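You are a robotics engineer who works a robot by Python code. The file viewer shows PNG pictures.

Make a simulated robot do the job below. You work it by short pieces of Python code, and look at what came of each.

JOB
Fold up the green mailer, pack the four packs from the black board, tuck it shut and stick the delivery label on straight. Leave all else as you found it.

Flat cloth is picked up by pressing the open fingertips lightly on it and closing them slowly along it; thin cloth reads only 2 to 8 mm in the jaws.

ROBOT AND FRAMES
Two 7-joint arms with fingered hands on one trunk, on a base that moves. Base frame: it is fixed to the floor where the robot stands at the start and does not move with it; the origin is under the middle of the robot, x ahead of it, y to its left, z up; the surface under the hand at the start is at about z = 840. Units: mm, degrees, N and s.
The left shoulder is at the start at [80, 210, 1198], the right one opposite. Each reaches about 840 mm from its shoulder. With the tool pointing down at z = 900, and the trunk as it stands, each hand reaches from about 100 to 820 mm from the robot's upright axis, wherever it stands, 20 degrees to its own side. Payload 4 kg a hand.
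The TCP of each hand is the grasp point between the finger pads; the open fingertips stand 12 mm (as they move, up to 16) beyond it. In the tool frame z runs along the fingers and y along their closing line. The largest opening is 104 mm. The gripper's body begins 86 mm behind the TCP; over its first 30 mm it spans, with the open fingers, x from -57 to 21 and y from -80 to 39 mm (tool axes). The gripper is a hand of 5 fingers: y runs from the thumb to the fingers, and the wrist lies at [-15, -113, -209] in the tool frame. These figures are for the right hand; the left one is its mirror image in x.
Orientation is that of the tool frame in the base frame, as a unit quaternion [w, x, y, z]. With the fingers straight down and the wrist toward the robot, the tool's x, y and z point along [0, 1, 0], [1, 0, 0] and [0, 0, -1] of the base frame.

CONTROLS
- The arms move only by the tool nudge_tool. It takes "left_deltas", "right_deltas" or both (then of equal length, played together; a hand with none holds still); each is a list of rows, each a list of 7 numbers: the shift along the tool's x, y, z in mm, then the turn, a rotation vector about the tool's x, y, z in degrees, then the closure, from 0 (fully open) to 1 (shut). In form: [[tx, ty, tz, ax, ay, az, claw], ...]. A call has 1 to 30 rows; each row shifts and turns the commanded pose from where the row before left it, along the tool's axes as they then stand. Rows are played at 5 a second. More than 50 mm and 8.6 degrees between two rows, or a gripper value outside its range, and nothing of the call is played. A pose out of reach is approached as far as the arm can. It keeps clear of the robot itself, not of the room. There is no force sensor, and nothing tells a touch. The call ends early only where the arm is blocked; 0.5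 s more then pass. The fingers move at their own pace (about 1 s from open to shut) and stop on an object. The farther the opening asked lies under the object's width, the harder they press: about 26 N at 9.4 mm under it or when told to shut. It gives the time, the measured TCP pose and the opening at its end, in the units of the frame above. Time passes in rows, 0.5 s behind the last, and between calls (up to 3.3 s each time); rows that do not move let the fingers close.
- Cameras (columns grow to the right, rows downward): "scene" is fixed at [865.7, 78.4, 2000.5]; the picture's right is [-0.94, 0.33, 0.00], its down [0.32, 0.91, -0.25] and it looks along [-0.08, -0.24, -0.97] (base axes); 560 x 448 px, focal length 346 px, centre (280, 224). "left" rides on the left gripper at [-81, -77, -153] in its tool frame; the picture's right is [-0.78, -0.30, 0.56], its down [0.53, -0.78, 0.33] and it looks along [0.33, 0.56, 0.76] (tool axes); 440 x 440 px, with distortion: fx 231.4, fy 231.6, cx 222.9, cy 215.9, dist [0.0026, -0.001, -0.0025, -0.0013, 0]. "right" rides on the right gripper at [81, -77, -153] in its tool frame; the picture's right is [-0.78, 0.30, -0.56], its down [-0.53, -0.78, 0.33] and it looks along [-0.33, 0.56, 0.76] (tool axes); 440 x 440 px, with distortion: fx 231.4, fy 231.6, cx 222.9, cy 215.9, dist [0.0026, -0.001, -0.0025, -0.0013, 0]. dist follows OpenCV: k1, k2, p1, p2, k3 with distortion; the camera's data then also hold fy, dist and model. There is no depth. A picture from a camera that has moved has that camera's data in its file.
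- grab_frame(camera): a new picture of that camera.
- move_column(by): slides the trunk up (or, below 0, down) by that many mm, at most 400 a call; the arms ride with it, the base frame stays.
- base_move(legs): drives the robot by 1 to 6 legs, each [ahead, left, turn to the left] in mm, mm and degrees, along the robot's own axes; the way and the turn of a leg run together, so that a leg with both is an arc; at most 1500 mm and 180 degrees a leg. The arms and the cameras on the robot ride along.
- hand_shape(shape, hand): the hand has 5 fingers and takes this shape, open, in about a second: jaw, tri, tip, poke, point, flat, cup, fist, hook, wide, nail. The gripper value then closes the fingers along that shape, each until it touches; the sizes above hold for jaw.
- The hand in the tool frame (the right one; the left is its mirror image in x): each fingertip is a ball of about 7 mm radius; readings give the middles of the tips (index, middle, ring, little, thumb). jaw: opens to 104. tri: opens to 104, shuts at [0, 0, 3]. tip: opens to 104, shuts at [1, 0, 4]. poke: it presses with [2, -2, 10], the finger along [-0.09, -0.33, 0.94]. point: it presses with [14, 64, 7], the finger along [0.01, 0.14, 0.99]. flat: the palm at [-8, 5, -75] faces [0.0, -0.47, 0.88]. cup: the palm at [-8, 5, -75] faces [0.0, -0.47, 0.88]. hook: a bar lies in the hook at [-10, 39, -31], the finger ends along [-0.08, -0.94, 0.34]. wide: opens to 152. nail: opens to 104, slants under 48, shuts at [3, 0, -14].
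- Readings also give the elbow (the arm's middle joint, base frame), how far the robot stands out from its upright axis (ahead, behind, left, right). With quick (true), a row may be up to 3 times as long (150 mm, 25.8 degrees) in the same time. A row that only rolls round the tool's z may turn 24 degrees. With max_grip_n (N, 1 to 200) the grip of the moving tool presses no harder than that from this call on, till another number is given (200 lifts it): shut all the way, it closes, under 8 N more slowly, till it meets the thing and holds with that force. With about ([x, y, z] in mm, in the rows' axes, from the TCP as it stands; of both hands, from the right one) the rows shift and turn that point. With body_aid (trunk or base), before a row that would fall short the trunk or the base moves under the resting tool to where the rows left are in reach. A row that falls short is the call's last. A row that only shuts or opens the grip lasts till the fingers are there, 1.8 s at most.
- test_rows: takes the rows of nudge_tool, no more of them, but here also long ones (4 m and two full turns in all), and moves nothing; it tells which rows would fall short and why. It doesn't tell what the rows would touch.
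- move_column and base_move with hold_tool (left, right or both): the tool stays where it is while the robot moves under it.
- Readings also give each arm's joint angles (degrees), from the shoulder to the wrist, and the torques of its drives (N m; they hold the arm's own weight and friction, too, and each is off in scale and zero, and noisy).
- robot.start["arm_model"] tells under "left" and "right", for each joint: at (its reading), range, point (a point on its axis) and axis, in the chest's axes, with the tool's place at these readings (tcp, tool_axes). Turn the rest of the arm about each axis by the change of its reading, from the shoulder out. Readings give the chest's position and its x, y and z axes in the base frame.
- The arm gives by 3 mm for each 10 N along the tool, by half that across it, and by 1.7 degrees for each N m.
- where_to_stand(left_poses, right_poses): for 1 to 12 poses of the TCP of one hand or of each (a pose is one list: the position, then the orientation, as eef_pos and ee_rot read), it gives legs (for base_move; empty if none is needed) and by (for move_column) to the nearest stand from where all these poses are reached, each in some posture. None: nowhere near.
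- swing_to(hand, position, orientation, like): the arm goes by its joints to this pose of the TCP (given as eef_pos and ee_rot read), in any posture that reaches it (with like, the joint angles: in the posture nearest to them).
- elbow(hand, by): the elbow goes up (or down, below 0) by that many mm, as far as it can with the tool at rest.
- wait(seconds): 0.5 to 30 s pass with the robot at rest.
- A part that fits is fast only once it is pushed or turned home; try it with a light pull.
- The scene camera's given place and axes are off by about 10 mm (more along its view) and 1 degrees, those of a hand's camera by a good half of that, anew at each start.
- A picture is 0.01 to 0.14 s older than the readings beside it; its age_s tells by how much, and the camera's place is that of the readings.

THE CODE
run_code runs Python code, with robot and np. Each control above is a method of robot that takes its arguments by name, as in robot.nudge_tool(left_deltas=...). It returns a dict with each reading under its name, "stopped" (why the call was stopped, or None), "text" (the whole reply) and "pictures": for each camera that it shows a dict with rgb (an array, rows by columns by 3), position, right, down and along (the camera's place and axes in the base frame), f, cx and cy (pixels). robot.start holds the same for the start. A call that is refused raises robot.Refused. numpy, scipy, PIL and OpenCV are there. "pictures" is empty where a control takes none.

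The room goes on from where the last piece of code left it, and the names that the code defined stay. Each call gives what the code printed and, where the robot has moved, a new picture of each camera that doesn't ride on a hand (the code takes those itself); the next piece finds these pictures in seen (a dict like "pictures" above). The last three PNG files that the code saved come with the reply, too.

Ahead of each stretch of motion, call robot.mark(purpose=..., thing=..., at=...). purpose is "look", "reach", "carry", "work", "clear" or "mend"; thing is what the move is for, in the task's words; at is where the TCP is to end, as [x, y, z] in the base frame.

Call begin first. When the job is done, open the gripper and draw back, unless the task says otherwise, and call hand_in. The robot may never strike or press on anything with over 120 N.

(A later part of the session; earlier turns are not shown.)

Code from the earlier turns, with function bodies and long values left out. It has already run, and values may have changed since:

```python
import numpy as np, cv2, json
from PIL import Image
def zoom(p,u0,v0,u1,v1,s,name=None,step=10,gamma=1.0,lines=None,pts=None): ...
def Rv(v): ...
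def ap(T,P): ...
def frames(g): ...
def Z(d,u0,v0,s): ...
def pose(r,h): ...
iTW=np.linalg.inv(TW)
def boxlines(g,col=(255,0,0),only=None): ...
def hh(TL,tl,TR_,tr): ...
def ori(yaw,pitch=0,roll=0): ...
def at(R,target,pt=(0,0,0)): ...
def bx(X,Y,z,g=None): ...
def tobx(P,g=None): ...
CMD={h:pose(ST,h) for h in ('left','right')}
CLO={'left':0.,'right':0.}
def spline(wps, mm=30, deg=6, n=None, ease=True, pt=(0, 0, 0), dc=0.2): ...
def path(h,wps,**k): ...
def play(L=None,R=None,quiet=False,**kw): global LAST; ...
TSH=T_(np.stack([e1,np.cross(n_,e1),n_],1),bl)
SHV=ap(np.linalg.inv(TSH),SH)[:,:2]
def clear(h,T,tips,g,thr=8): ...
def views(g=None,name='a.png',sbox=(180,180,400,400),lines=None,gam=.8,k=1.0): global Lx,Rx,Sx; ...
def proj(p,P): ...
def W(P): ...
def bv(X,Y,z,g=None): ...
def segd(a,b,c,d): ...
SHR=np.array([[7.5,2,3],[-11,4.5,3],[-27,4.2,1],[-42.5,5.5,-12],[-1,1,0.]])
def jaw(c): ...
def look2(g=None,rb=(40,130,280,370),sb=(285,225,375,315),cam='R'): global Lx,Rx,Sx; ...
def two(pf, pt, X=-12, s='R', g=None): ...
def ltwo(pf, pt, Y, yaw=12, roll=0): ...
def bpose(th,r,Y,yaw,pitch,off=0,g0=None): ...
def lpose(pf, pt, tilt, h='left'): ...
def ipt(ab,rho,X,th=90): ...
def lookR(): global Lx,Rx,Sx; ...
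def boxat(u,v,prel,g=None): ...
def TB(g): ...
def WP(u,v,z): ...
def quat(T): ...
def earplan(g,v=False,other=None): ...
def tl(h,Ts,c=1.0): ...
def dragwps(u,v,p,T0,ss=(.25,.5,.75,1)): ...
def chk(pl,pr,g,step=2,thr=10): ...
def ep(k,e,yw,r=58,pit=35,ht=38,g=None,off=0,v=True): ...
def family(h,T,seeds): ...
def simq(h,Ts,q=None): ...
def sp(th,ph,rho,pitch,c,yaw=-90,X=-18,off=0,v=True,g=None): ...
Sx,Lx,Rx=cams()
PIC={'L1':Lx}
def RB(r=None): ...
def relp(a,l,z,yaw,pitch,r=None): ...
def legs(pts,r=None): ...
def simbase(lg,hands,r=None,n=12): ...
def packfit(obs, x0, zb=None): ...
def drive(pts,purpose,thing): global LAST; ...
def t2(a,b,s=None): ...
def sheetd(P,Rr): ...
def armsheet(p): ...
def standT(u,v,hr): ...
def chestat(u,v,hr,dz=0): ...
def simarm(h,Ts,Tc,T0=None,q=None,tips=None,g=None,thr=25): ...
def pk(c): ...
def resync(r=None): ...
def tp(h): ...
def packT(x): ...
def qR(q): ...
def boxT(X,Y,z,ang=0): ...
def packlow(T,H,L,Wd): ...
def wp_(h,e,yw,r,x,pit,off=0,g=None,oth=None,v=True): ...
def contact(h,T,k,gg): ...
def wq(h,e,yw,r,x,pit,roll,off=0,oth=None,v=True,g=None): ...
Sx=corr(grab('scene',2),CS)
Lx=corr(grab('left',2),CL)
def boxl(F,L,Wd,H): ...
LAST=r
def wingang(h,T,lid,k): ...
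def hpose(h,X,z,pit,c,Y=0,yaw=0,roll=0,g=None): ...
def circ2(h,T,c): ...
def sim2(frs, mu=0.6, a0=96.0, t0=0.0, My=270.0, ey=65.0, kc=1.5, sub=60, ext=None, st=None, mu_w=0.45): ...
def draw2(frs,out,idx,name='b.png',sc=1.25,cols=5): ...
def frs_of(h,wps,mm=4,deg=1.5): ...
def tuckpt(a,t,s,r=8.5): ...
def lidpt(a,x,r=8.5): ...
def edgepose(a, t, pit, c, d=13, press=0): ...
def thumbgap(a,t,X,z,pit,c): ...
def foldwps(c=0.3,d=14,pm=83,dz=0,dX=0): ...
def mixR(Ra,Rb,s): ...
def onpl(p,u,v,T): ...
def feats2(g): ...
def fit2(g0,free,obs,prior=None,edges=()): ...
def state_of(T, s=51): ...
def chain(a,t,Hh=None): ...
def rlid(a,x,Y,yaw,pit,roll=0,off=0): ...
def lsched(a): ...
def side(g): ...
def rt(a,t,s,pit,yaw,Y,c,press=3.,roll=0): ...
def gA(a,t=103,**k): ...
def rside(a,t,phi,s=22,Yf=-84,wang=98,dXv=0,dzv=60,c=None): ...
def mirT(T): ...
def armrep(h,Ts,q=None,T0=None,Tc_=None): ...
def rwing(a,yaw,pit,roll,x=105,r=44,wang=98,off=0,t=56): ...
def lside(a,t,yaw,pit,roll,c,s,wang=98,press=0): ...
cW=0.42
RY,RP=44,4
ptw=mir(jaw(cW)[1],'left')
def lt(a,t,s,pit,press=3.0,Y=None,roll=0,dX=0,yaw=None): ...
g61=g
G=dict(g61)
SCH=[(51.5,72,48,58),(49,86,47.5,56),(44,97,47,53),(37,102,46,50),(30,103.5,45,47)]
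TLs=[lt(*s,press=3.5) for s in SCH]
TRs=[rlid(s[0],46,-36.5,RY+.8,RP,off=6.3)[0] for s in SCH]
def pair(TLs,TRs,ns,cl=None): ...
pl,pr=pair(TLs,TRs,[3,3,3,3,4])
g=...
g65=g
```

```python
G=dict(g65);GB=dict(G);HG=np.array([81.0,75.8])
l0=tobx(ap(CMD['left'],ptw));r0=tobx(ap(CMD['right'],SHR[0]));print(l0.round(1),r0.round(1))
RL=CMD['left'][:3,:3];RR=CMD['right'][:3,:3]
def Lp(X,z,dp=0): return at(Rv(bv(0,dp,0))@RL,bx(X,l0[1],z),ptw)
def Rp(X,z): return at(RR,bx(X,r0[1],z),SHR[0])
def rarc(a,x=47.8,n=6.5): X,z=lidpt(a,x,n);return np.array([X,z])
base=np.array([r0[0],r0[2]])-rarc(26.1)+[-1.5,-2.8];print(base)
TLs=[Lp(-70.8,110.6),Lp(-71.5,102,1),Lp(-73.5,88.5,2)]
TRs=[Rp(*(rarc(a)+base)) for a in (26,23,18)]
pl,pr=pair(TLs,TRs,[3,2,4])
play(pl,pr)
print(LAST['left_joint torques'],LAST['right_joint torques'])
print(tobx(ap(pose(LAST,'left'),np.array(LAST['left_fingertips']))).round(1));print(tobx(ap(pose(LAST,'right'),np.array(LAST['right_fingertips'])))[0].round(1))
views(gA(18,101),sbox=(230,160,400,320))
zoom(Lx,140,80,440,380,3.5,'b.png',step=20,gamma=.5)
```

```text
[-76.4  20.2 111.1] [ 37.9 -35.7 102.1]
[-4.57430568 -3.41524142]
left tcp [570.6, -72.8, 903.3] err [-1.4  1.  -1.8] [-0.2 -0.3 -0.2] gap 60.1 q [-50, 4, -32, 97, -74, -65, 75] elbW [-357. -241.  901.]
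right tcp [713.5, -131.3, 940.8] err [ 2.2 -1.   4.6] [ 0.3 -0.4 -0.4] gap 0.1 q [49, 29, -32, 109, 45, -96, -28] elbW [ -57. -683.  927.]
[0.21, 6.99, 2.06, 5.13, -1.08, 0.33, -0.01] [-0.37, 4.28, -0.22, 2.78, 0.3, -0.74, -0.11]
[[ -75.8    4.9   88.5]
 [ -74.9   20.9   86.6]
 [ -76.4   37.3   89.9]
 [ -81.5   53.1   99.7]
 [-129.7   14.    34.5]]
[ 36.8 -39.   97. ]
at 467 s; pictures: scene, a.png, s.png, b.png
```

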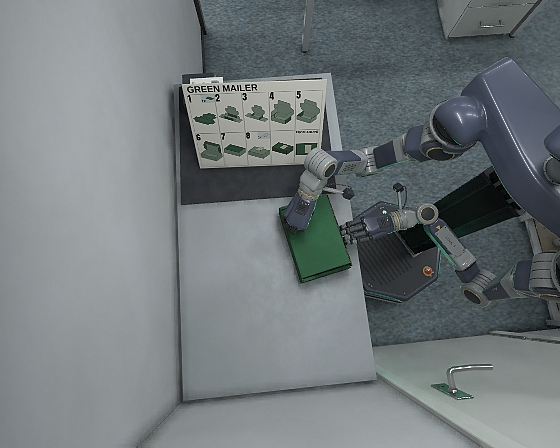

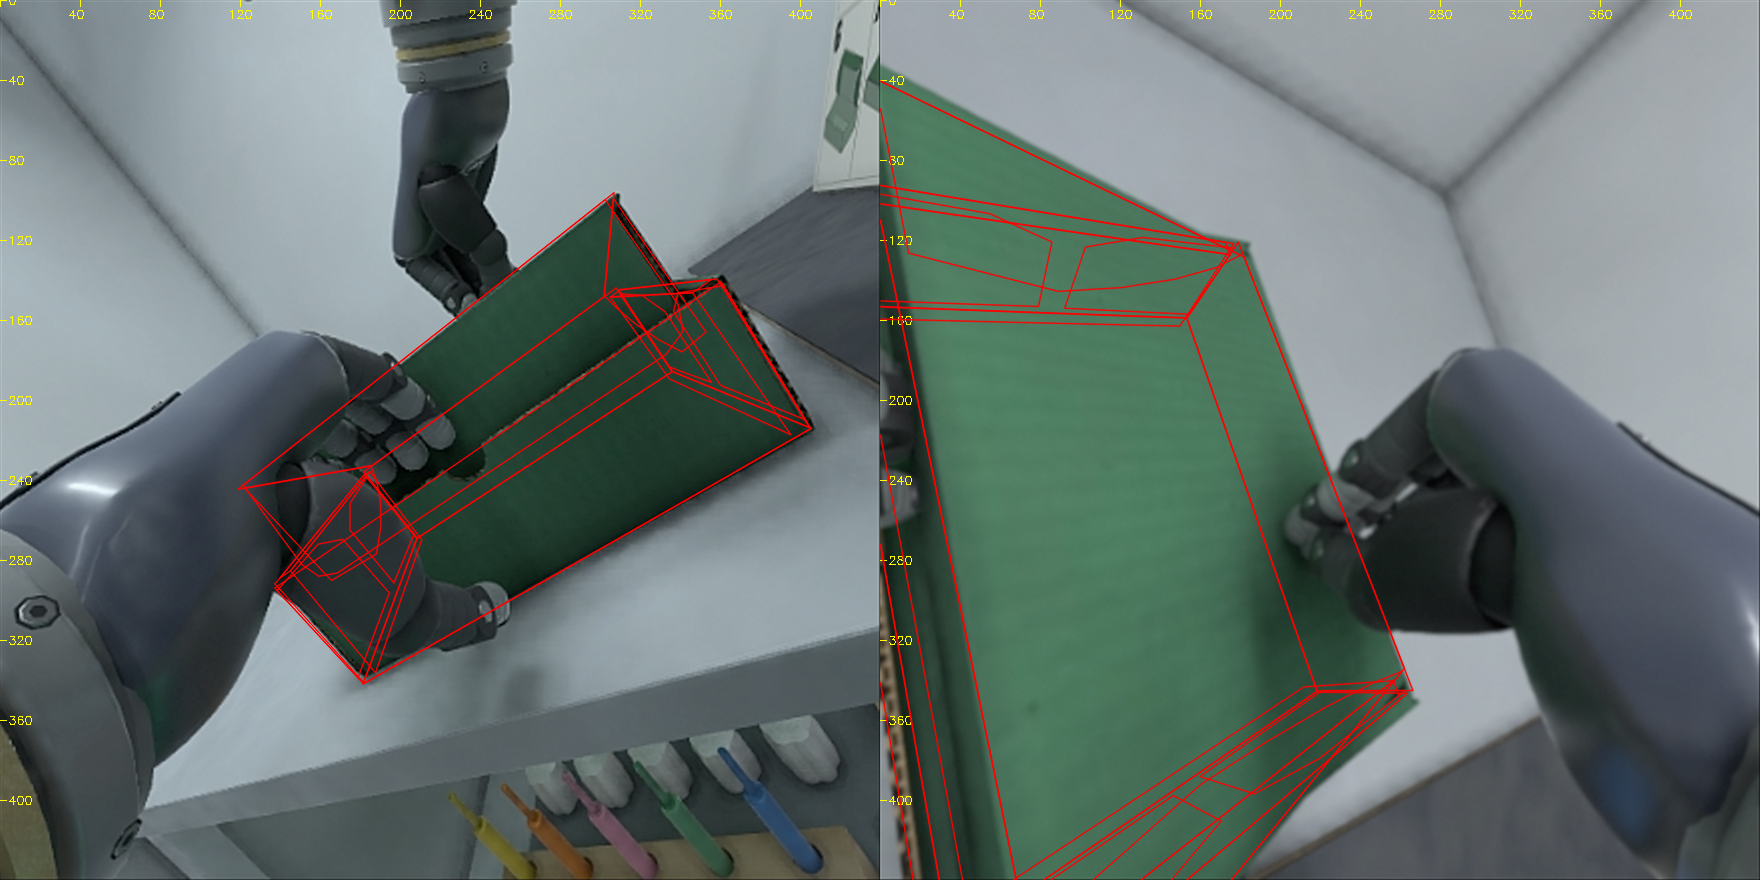

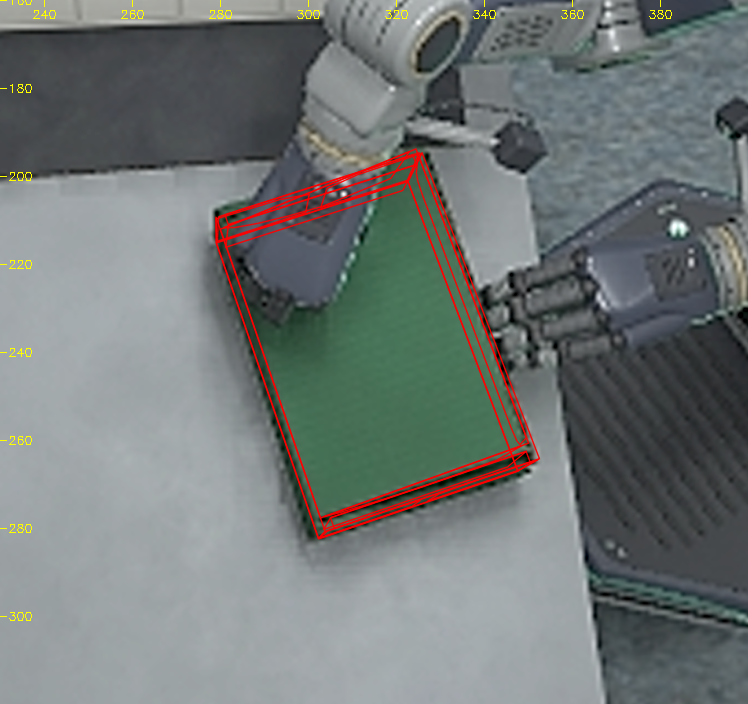

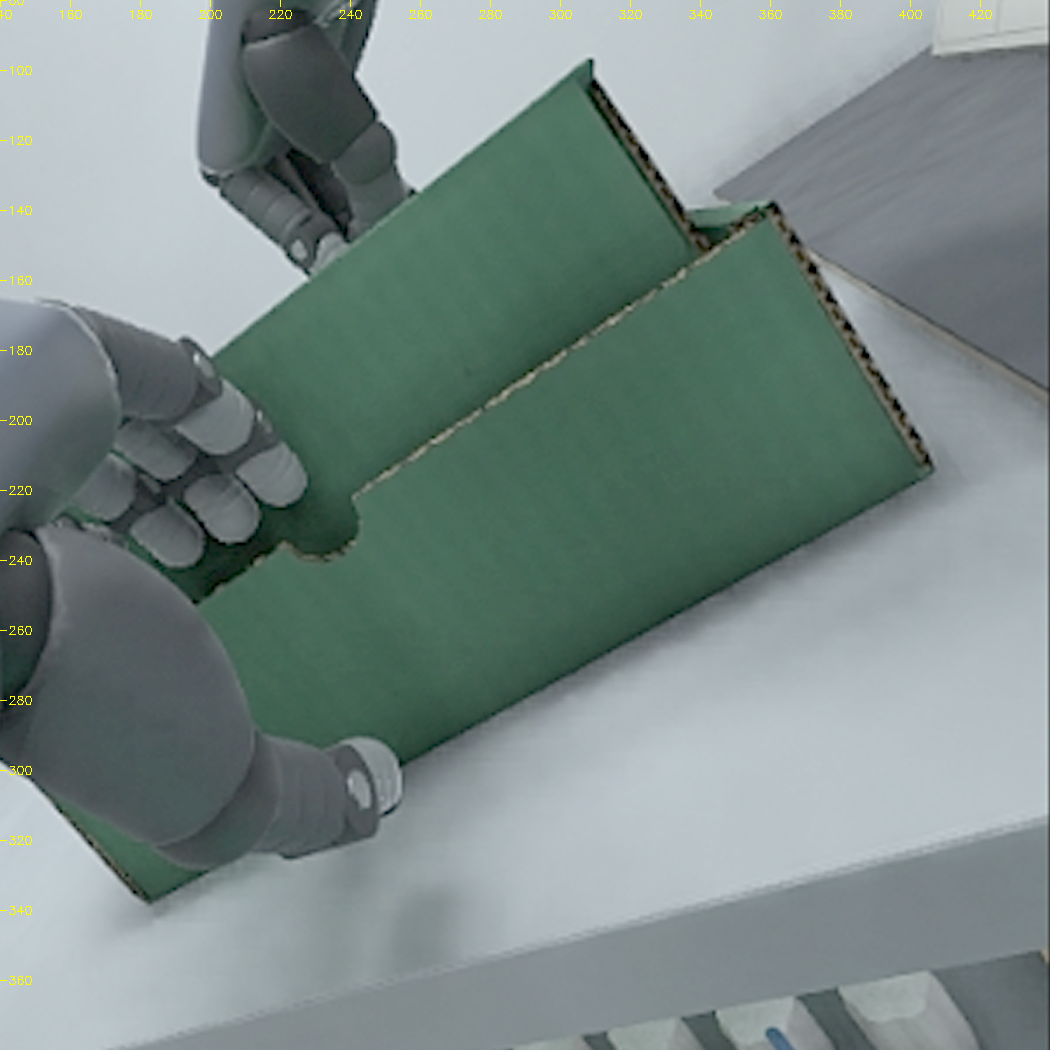

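```python
G=dict(G);G.update(X=678.,psi=-1.5);GB=dict(G)
l0=tobx(ap(CMD['left'],ptw));print(l0.round(1))
RL=ori(G['psi']-3,46,0)
def Lp(X,z,Y=12): return at(RL,bx(X,Y,z),ptw)
wl=[at(CMD['left'][:3,:3],bx(-85,l0[1],94),ptw),Lp(-84,121,17),Lp(-67,135),Lp(-55,126),Lp(-56,102),Lp(-58,88)]
pl=path('left',wl,mm=11,deg=3,pt=ptw)+[(Lp(-58,83),cW),(Lp(-58,79.5),cW),(Lp(-58,79.5),cW)]
for i,(T,c) in enumerate(pl):
    P=tobx(ap(T,ptw));a=min(15,np.degrees(np.arctan2(P[2]-84,137))) if P[0]>-60 else 15;print(P.round(),round(a),clear('left',T,jaw(cW),gA(max(a,0),95),8),hh(T,jaw(cW),CMD['right'],SHR)[2])
robot.mark(purpose='work',thing='lid of the green mailer (press it shut)',at=pl[-1][0][:3,3].tolist())
play(pl)
print(LAST['left_joint torques'],LAST['right_joint torques'])
print(tobx(ap(pose(LAST,'left'),np.array(LAST['left_fingertips']))).round(1));print(tobx(ap(pose(LAST,'right'),np.array(LAST['right_fingertips'])))[0].round(1))
views(gA(0,90),sbox=(230,160,400,320))
zoom(Lx,100,80,440,380,3,'b.png',step=20,gamma=.5)
```

```text
[-76.5  19.5  88.5]
[-82.  20.  91.] 15 {'tuck': ('f1c', -0.6)} 106
[-85.  19.  97.] 15 {'tuck': ('f1c', 3.6)} 103
[-85.  19. 108.] 15 {'tuck': ('f1c', 5.2)} 94
[-84.  17. 119.] 15 {'tuck': ('f1c', 6.6)} 83
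[-80.  15. 128.] 15 {'tuck': ('f1c', 7.8)} 74
[-70.  12. 134.] 15 {} 65
[-60.  12. 132.] 15 {'lid': ('f0c', 7.6)} 62
[-55.  12. 124.] 15 {'lid': ('f0c', 0.8), 'tuck': ('f0c', 7.4)} 67
[-55.  12. 113.] 12 {'lid': ('f0c', -2.0), 'tuck': ('f0c', 7.5)} 74
[-56.  12. 102.] 7 {'lid': ('f0c', -2.0)} 79
[-57.  12.  93.] 4 {'lid': ('f0c', -2.0)} 80
[-58.  12.  88.] 2 {'lid': ('f0c', -1.9)} 81
[-58.  12.  83.] 0 {'lid': ('f0c', -2.8)} 81
[-58.  12.  80.] -2 {'lid': ('f0c', -6.3), 'tuck': ('f0c', 7.4)} 81
[-58.  12.  80.] -2 {'lid': ('f0c', -6.3), 'tuck': ('f0c', 7.4)} 81
left tcp [591.6, -80.3, 896.1] err [0.7 2.1 0.6] [-0.1  0.1 -0. ] gap 60.2 q [-49, 8, -32, 92, -75, -65, 78] elbW [-338. -247.  897.]
[-0.59, 5.66, 1.07, 4.3, -0.62, 0.13, -0.09] [0.14, 7.81, 1.11, 4.09, 0.31, 0.76, -0.12]
[[ -57.9   -2.9   80.3]
 [ -57.1   13.9   79.7]
 [ -59.1   30.2   83.1]
 [ -64.9   45.8   92.9]
 [-111.2    5.4   27.1]]
[ 32.7 -36.2  95.5]
at 474 s; pictures: scene, a.png, s.png, b.png
```

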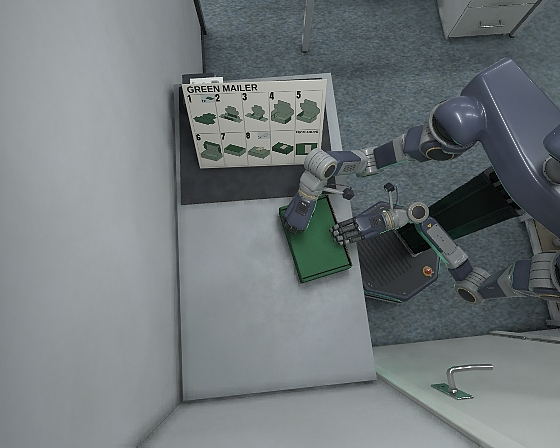

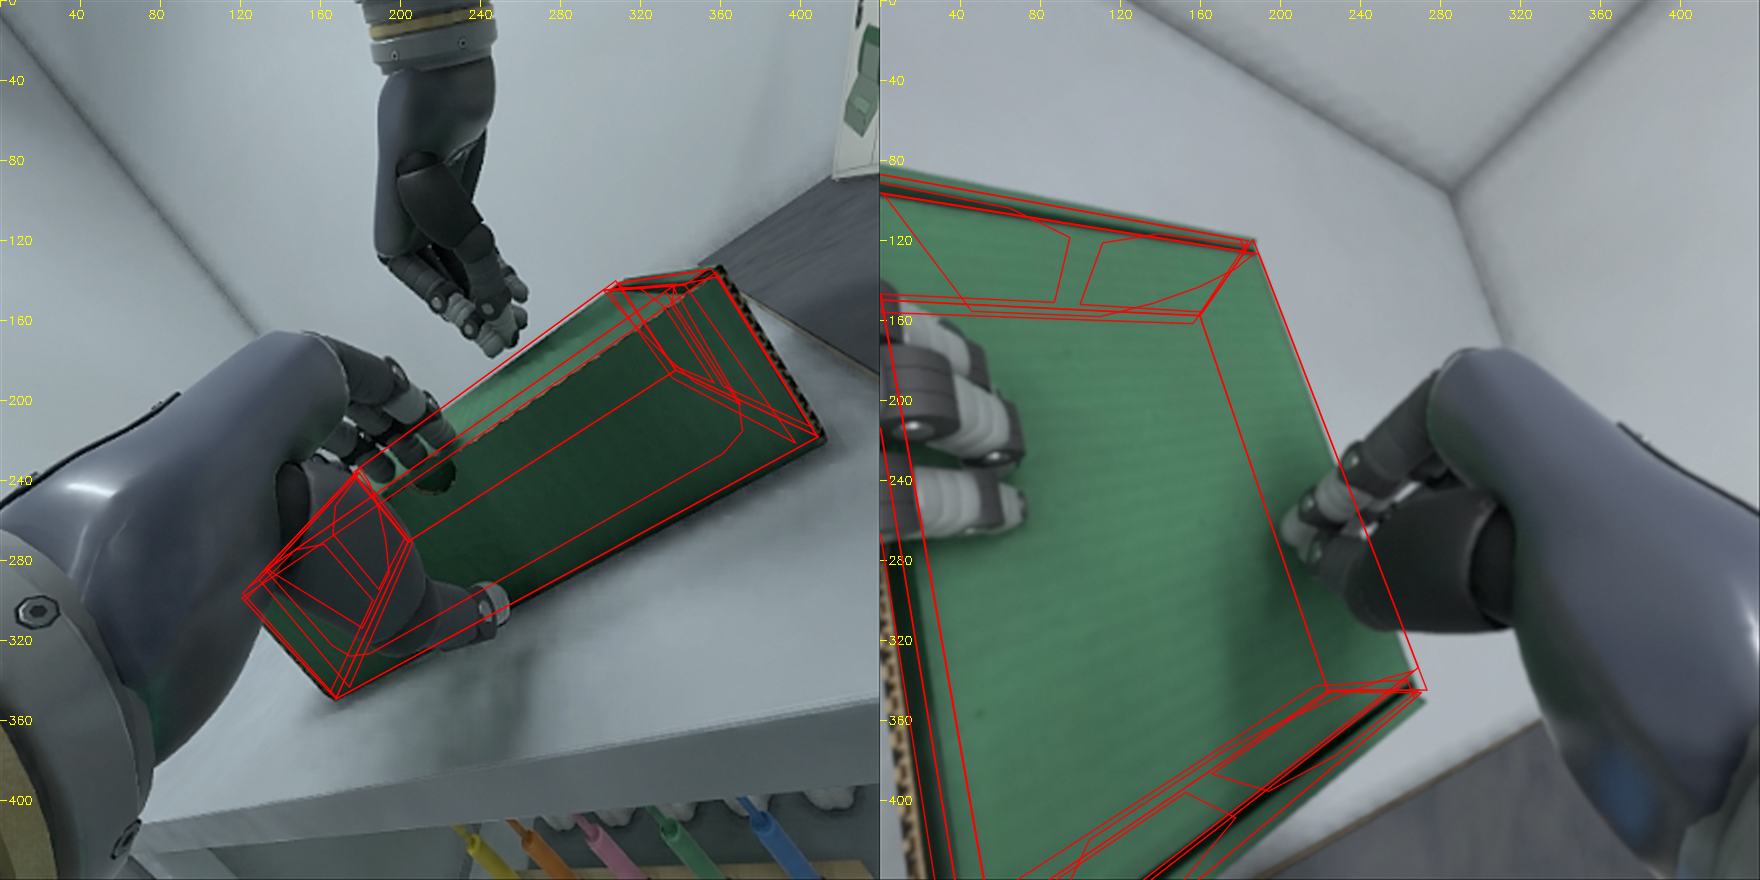

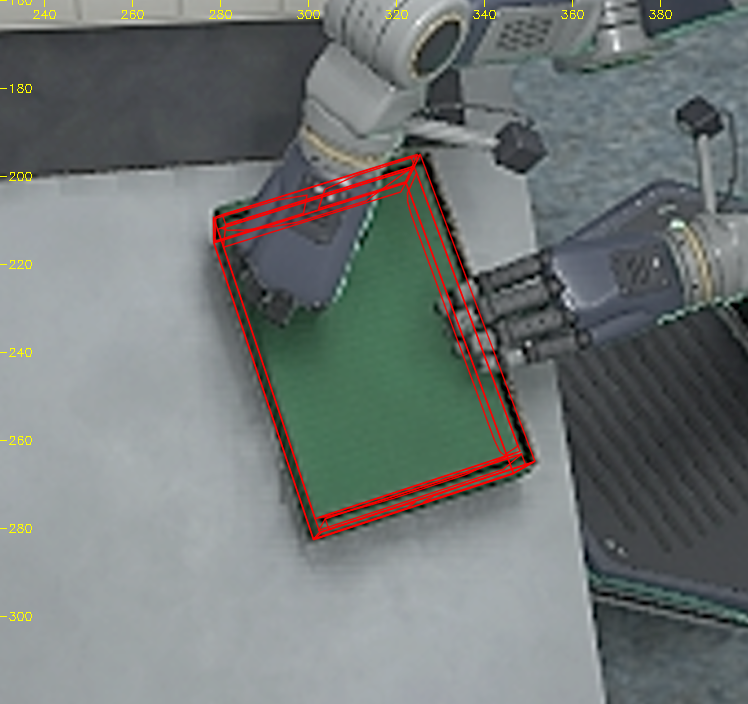

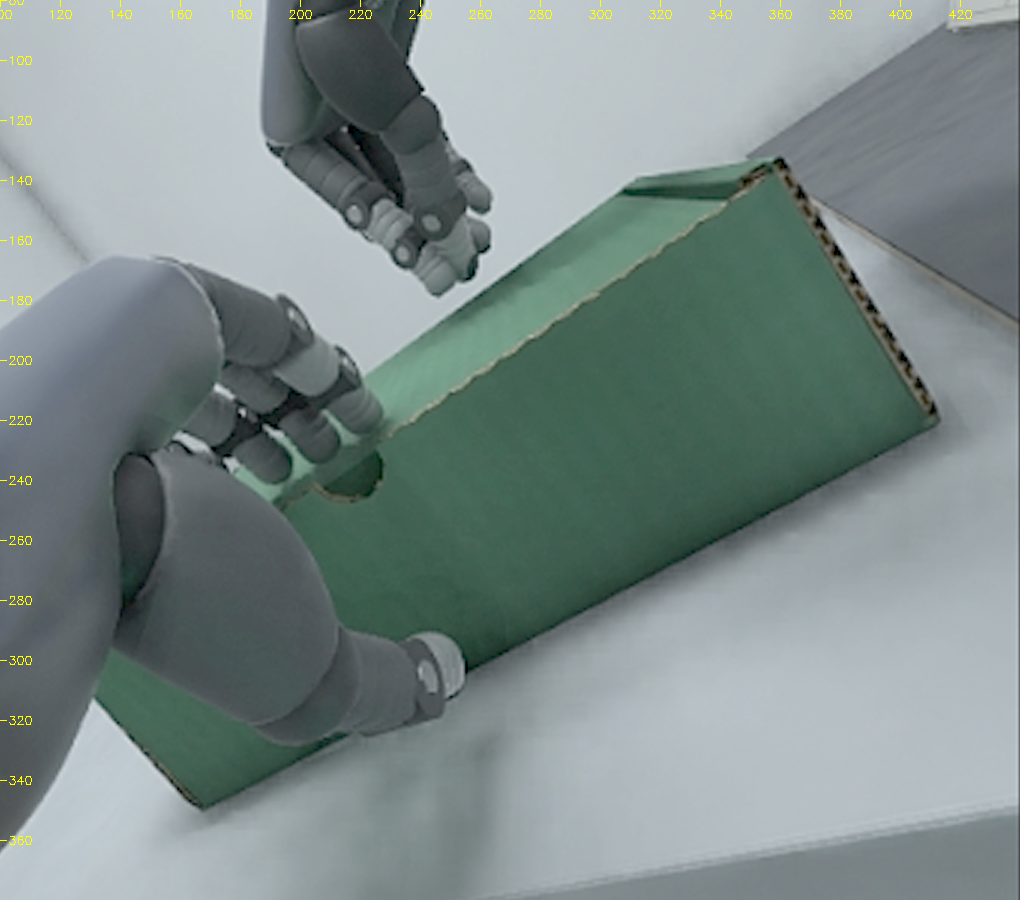

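```python
print(list(PIC))
ims=[zoom(PIC[k],0,0,440,440,1.6,step=40,gamma=.8) for k in ('L3','R3','L4','L5','R5')]
ims.append(np.zeros_like(ims[0]))
Image.fromarray(np.vstack([np.hstack(ims[:3]),np.hstack(ims[3:])])).save('b.png')
for k in ('L3','R3','L4','L5','R5'): print(k,W(PIC[k]['position']).round())
zoom(Sx,175,65,335,175,8,'c.png',step=10,gamma=1)
print(LAST['stands out'],LAST['trunk travel left (down, up)'],LAST['robot x, y, heading'])
```

```text
['L1', 'R1', 'L2', 'R2', 'L3', 'R3', 'L4', 'R4', 'L5', 'R5', 'R6', 'R7', 'R8']
L3 [-177. -912. 1121.]
R3 [ -128. -1110.  1118.]
L4 [  -13. -1105.  1122.]
L5 [  210. -1095.  1044.]
R5 [   68. -1333.  1085.]
[521.0, 270.0, 300.0, 379.0] [-573.0, 267.0] [200.5, 10.1, 12.8]
at 474 s; pictures: c.png
```

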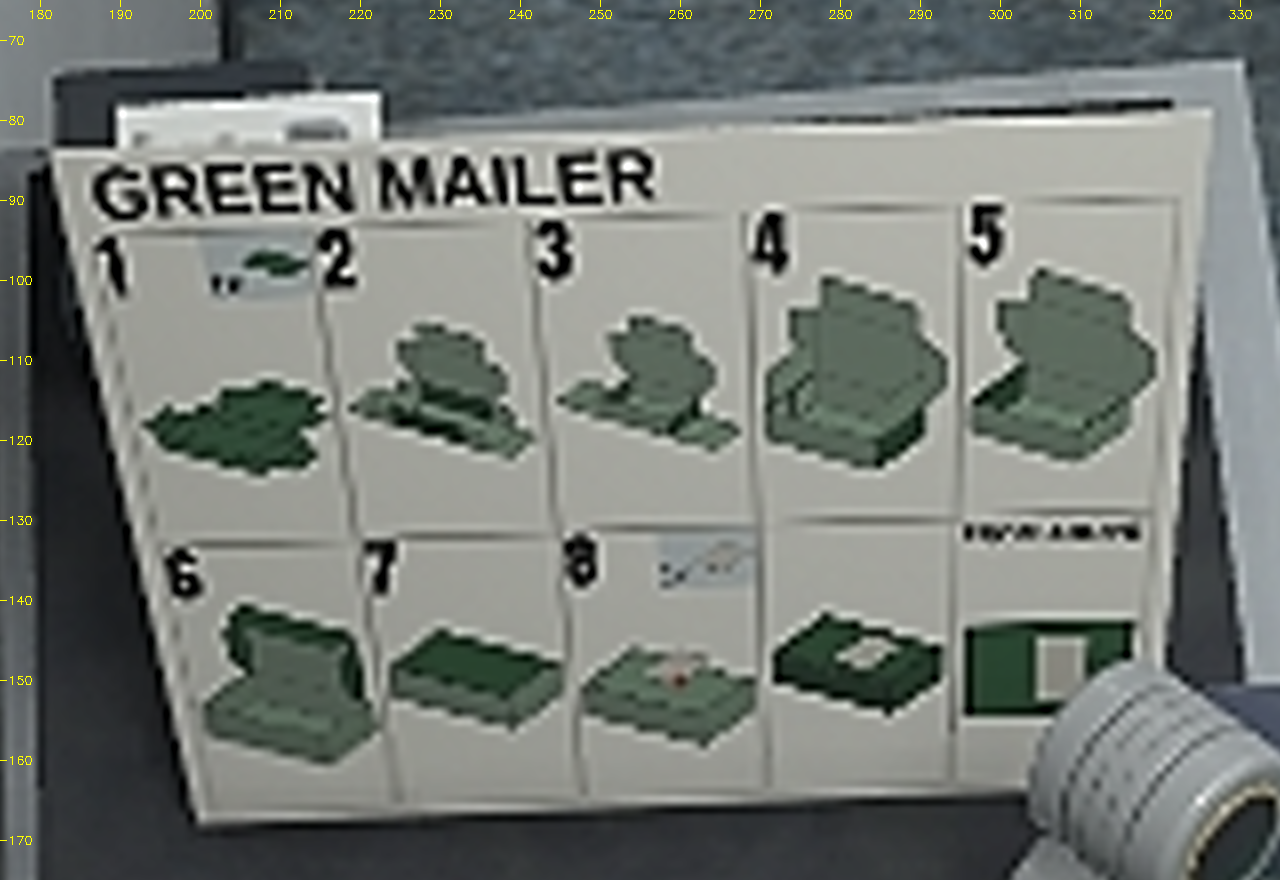

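```python
ims=[zoom(PIC[k],0,0,440,440,2,step=40,gamma=.8) for k in ('L5','R5')]
Image.fromarray(np.hstack(ims)).save('e.png')
ims=[zoom(PIC[k],0,0,440,440,1.3,step=40,gamma=.8) for k in ('L1','R1','L2','R2','L3','R3','L4','R4','R6','R7','R8','R8')]
Image.fromarray(np.vstack([np.hstack(ims[:3]),np.hstack(ims[3:6])])).save('f.png')
Image.fromarray(np.vstack([np.hstack(ims[6:9]),np.hstack(ims[9:])])).save('g.png')
```

```text
at 474 s; pictures: e.png, f.png, g.png
```

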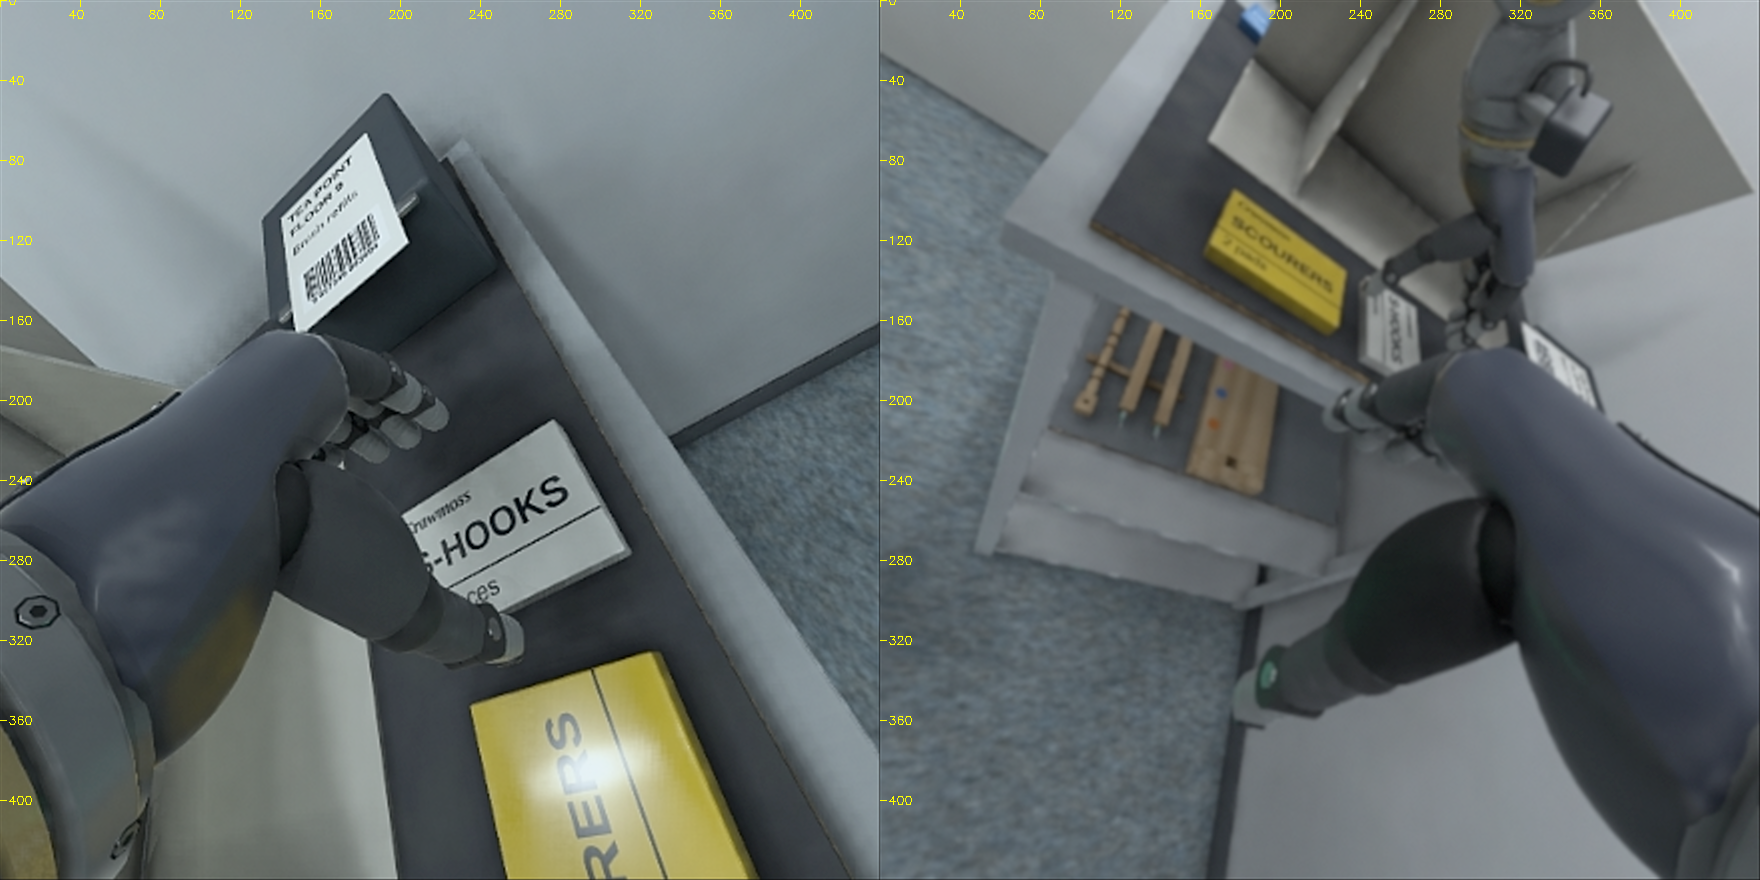

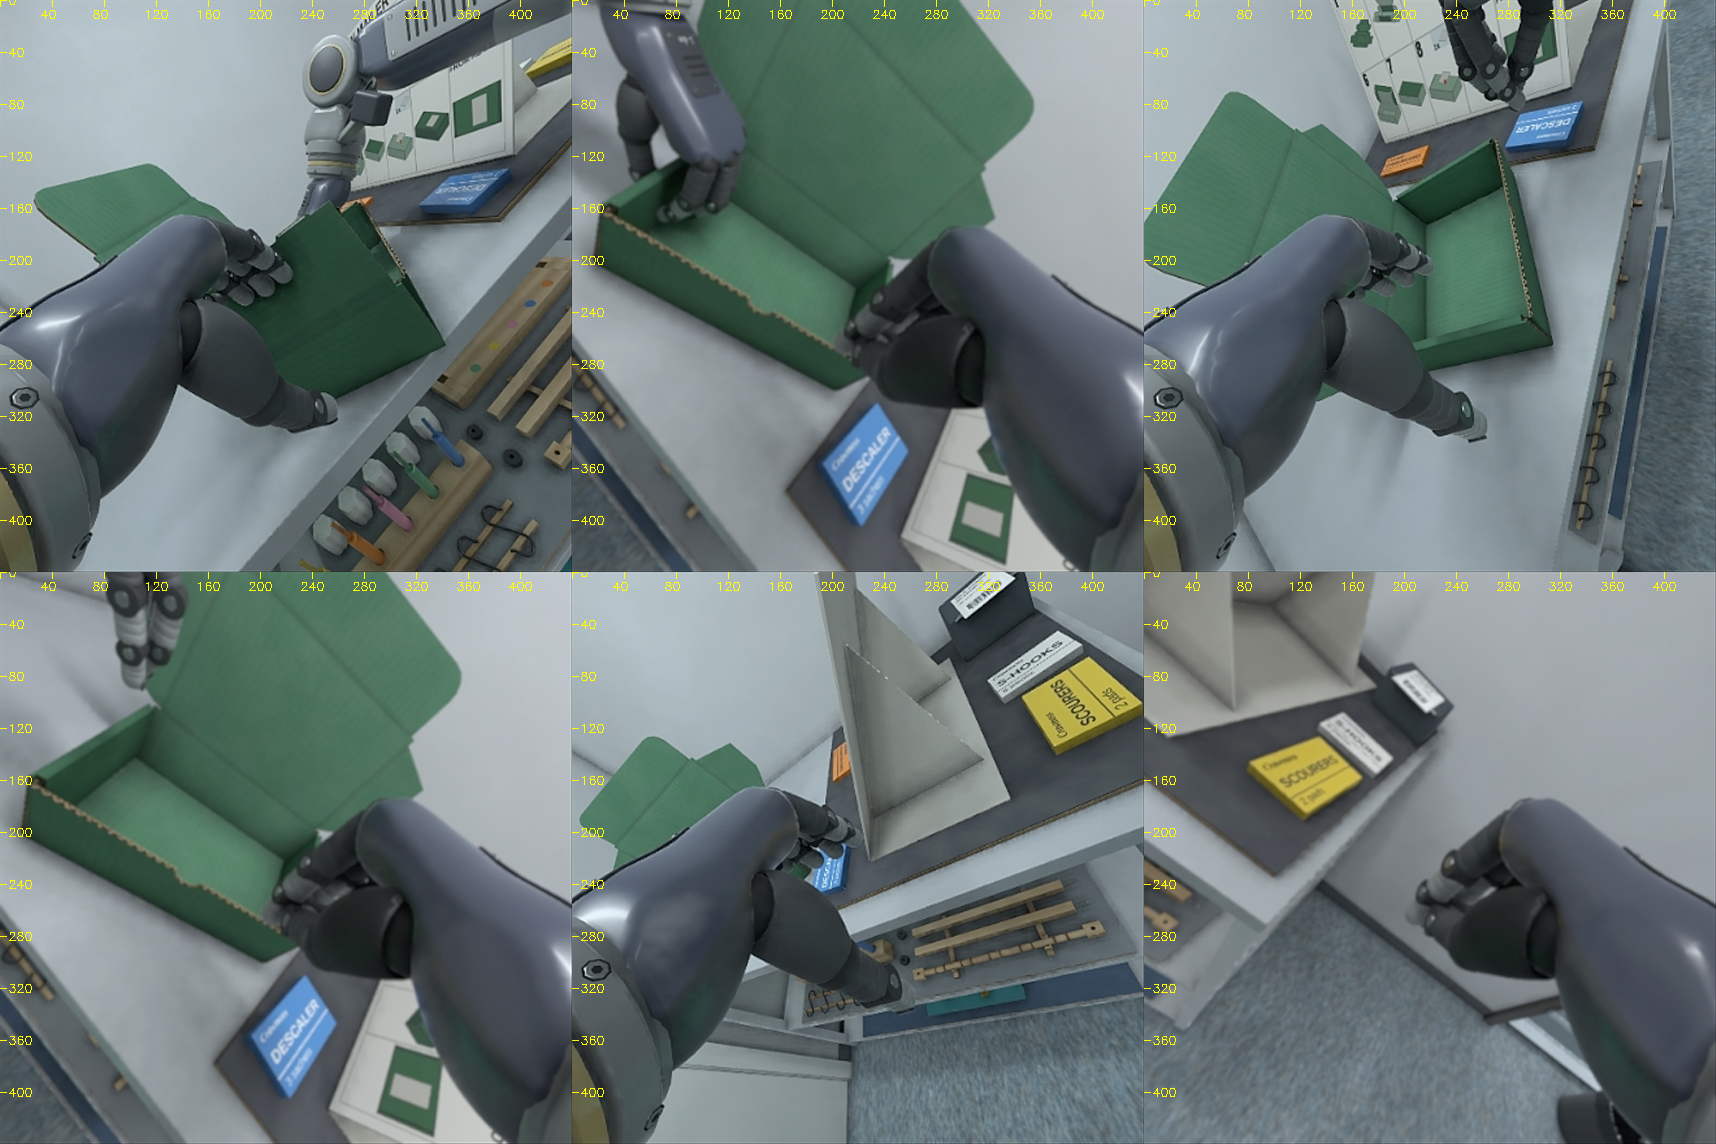

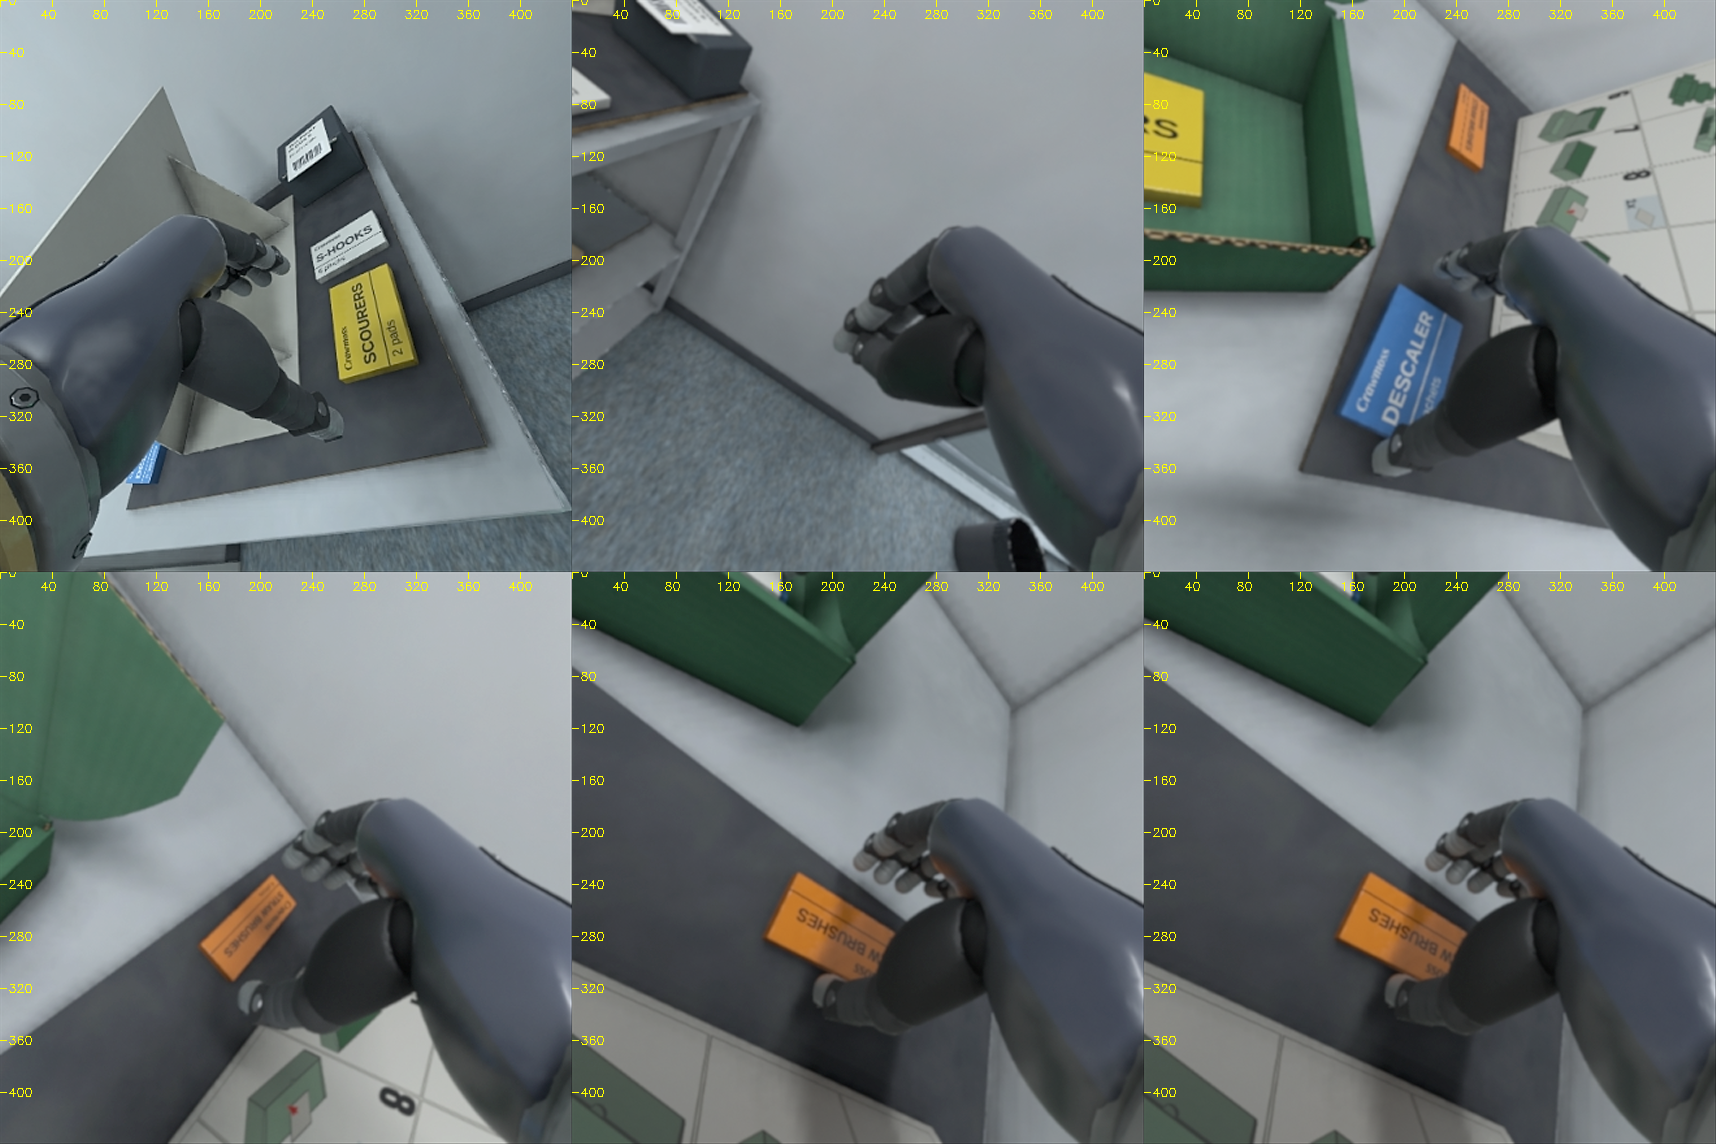

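```python
print(SHV, W(TSH[:3,3]), np.round(iTW[:3,:3]@TSH[:3,:3],2))
def rect(p,T,x0,x1,y0,y1,s):
    xs=np.arange(x0,x1,np.sign(x1-x0)/s);ys=np.arange(y0,y1,np.sign(y1-y0)/s);X,Y=np.meshgrid(xs,ys)
    q=proj(p,ap(T,np.c_[X.ravel(),Y.ravel(),np.zeros(X.size)])).astype(np.float32)
    return cv2.remap(p['rgb'],q[:,0].reshape(X.shape),q[:,1].reshape(X.shape),cv2.INTER_CUBIC)
lo,hi=SHV.min(0),SHV.max(0)
ims=[rect(p,TSH,hi[0],lo[0],hi[1],lo[1],1.6) for p in (PIC['R1'],PIC['R2'],PIC['L1'],Sx)]
Image.fromarray(np.vstack([np.hstack(ims[:2]),np.hstack(ims[2:])])).save('e.png')
```

```text
[[  0.           0.        ]
 [425.31509616   0.        ]
 [425.94378826 301.29734123]
 [  1.36363518 301.784383  ]] [ 512.9 -748.   850. ] [[-1.   -0.02  0.04]
 [ 0.05 -0.51  0.86]
 [ 0.    0.86  0.51]]
at 474 s; pictures: e.png
```

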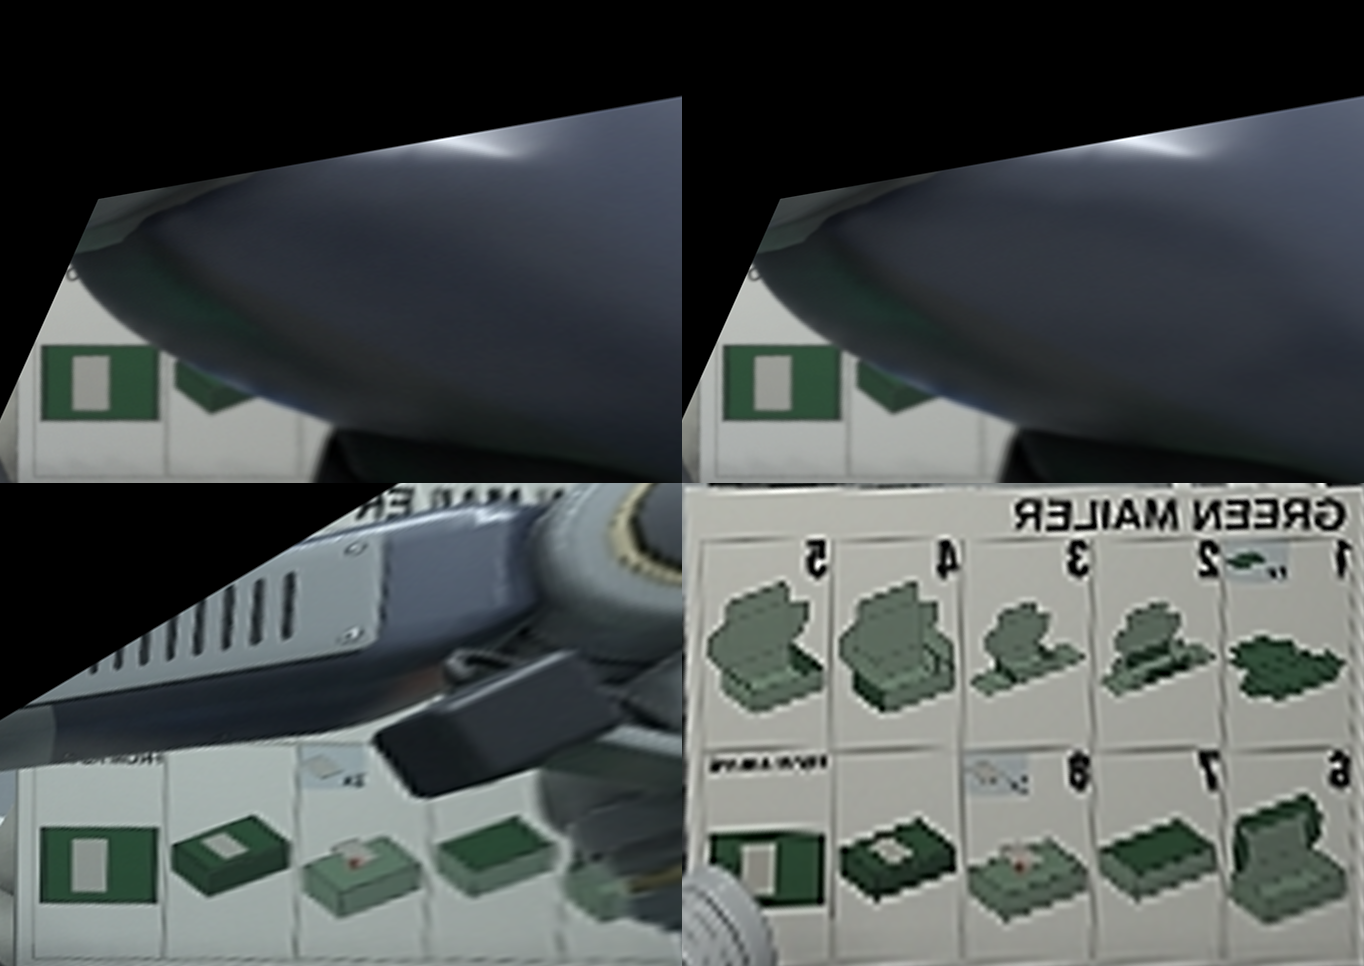

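```python
a=rect(PIC['L1'],TSH,75,420,25,125,4.5)[::-1];b=rect(PIC['R1'],TSH,75,420,25,125,4.5)[::-1];c=rect(PIC['R6'],TSH,5,350,25,125,4.5)[::-1]
im=np.vstack([a,b]);im=(255*(im/255.)**0.7).astype(np.uint8)
Image.fromarray(im).save('e.png')
a=rect(PIC['R1'],TSH,320,410,30,95,10)[::-1];b=rect(PIC['L1'],TSH,320,410,30,95,10)[::-1]
Image.fromarray((255*(np.hstack([a,b])/255.)**0.6).astype(np.uint8)).save('f.png')
Image.fromarray((255*(c/255.)**0.7).astype(np.uint8)).save('g.png')
```

```text
at 474 s; pictures: e.png, f.png, g.png
```

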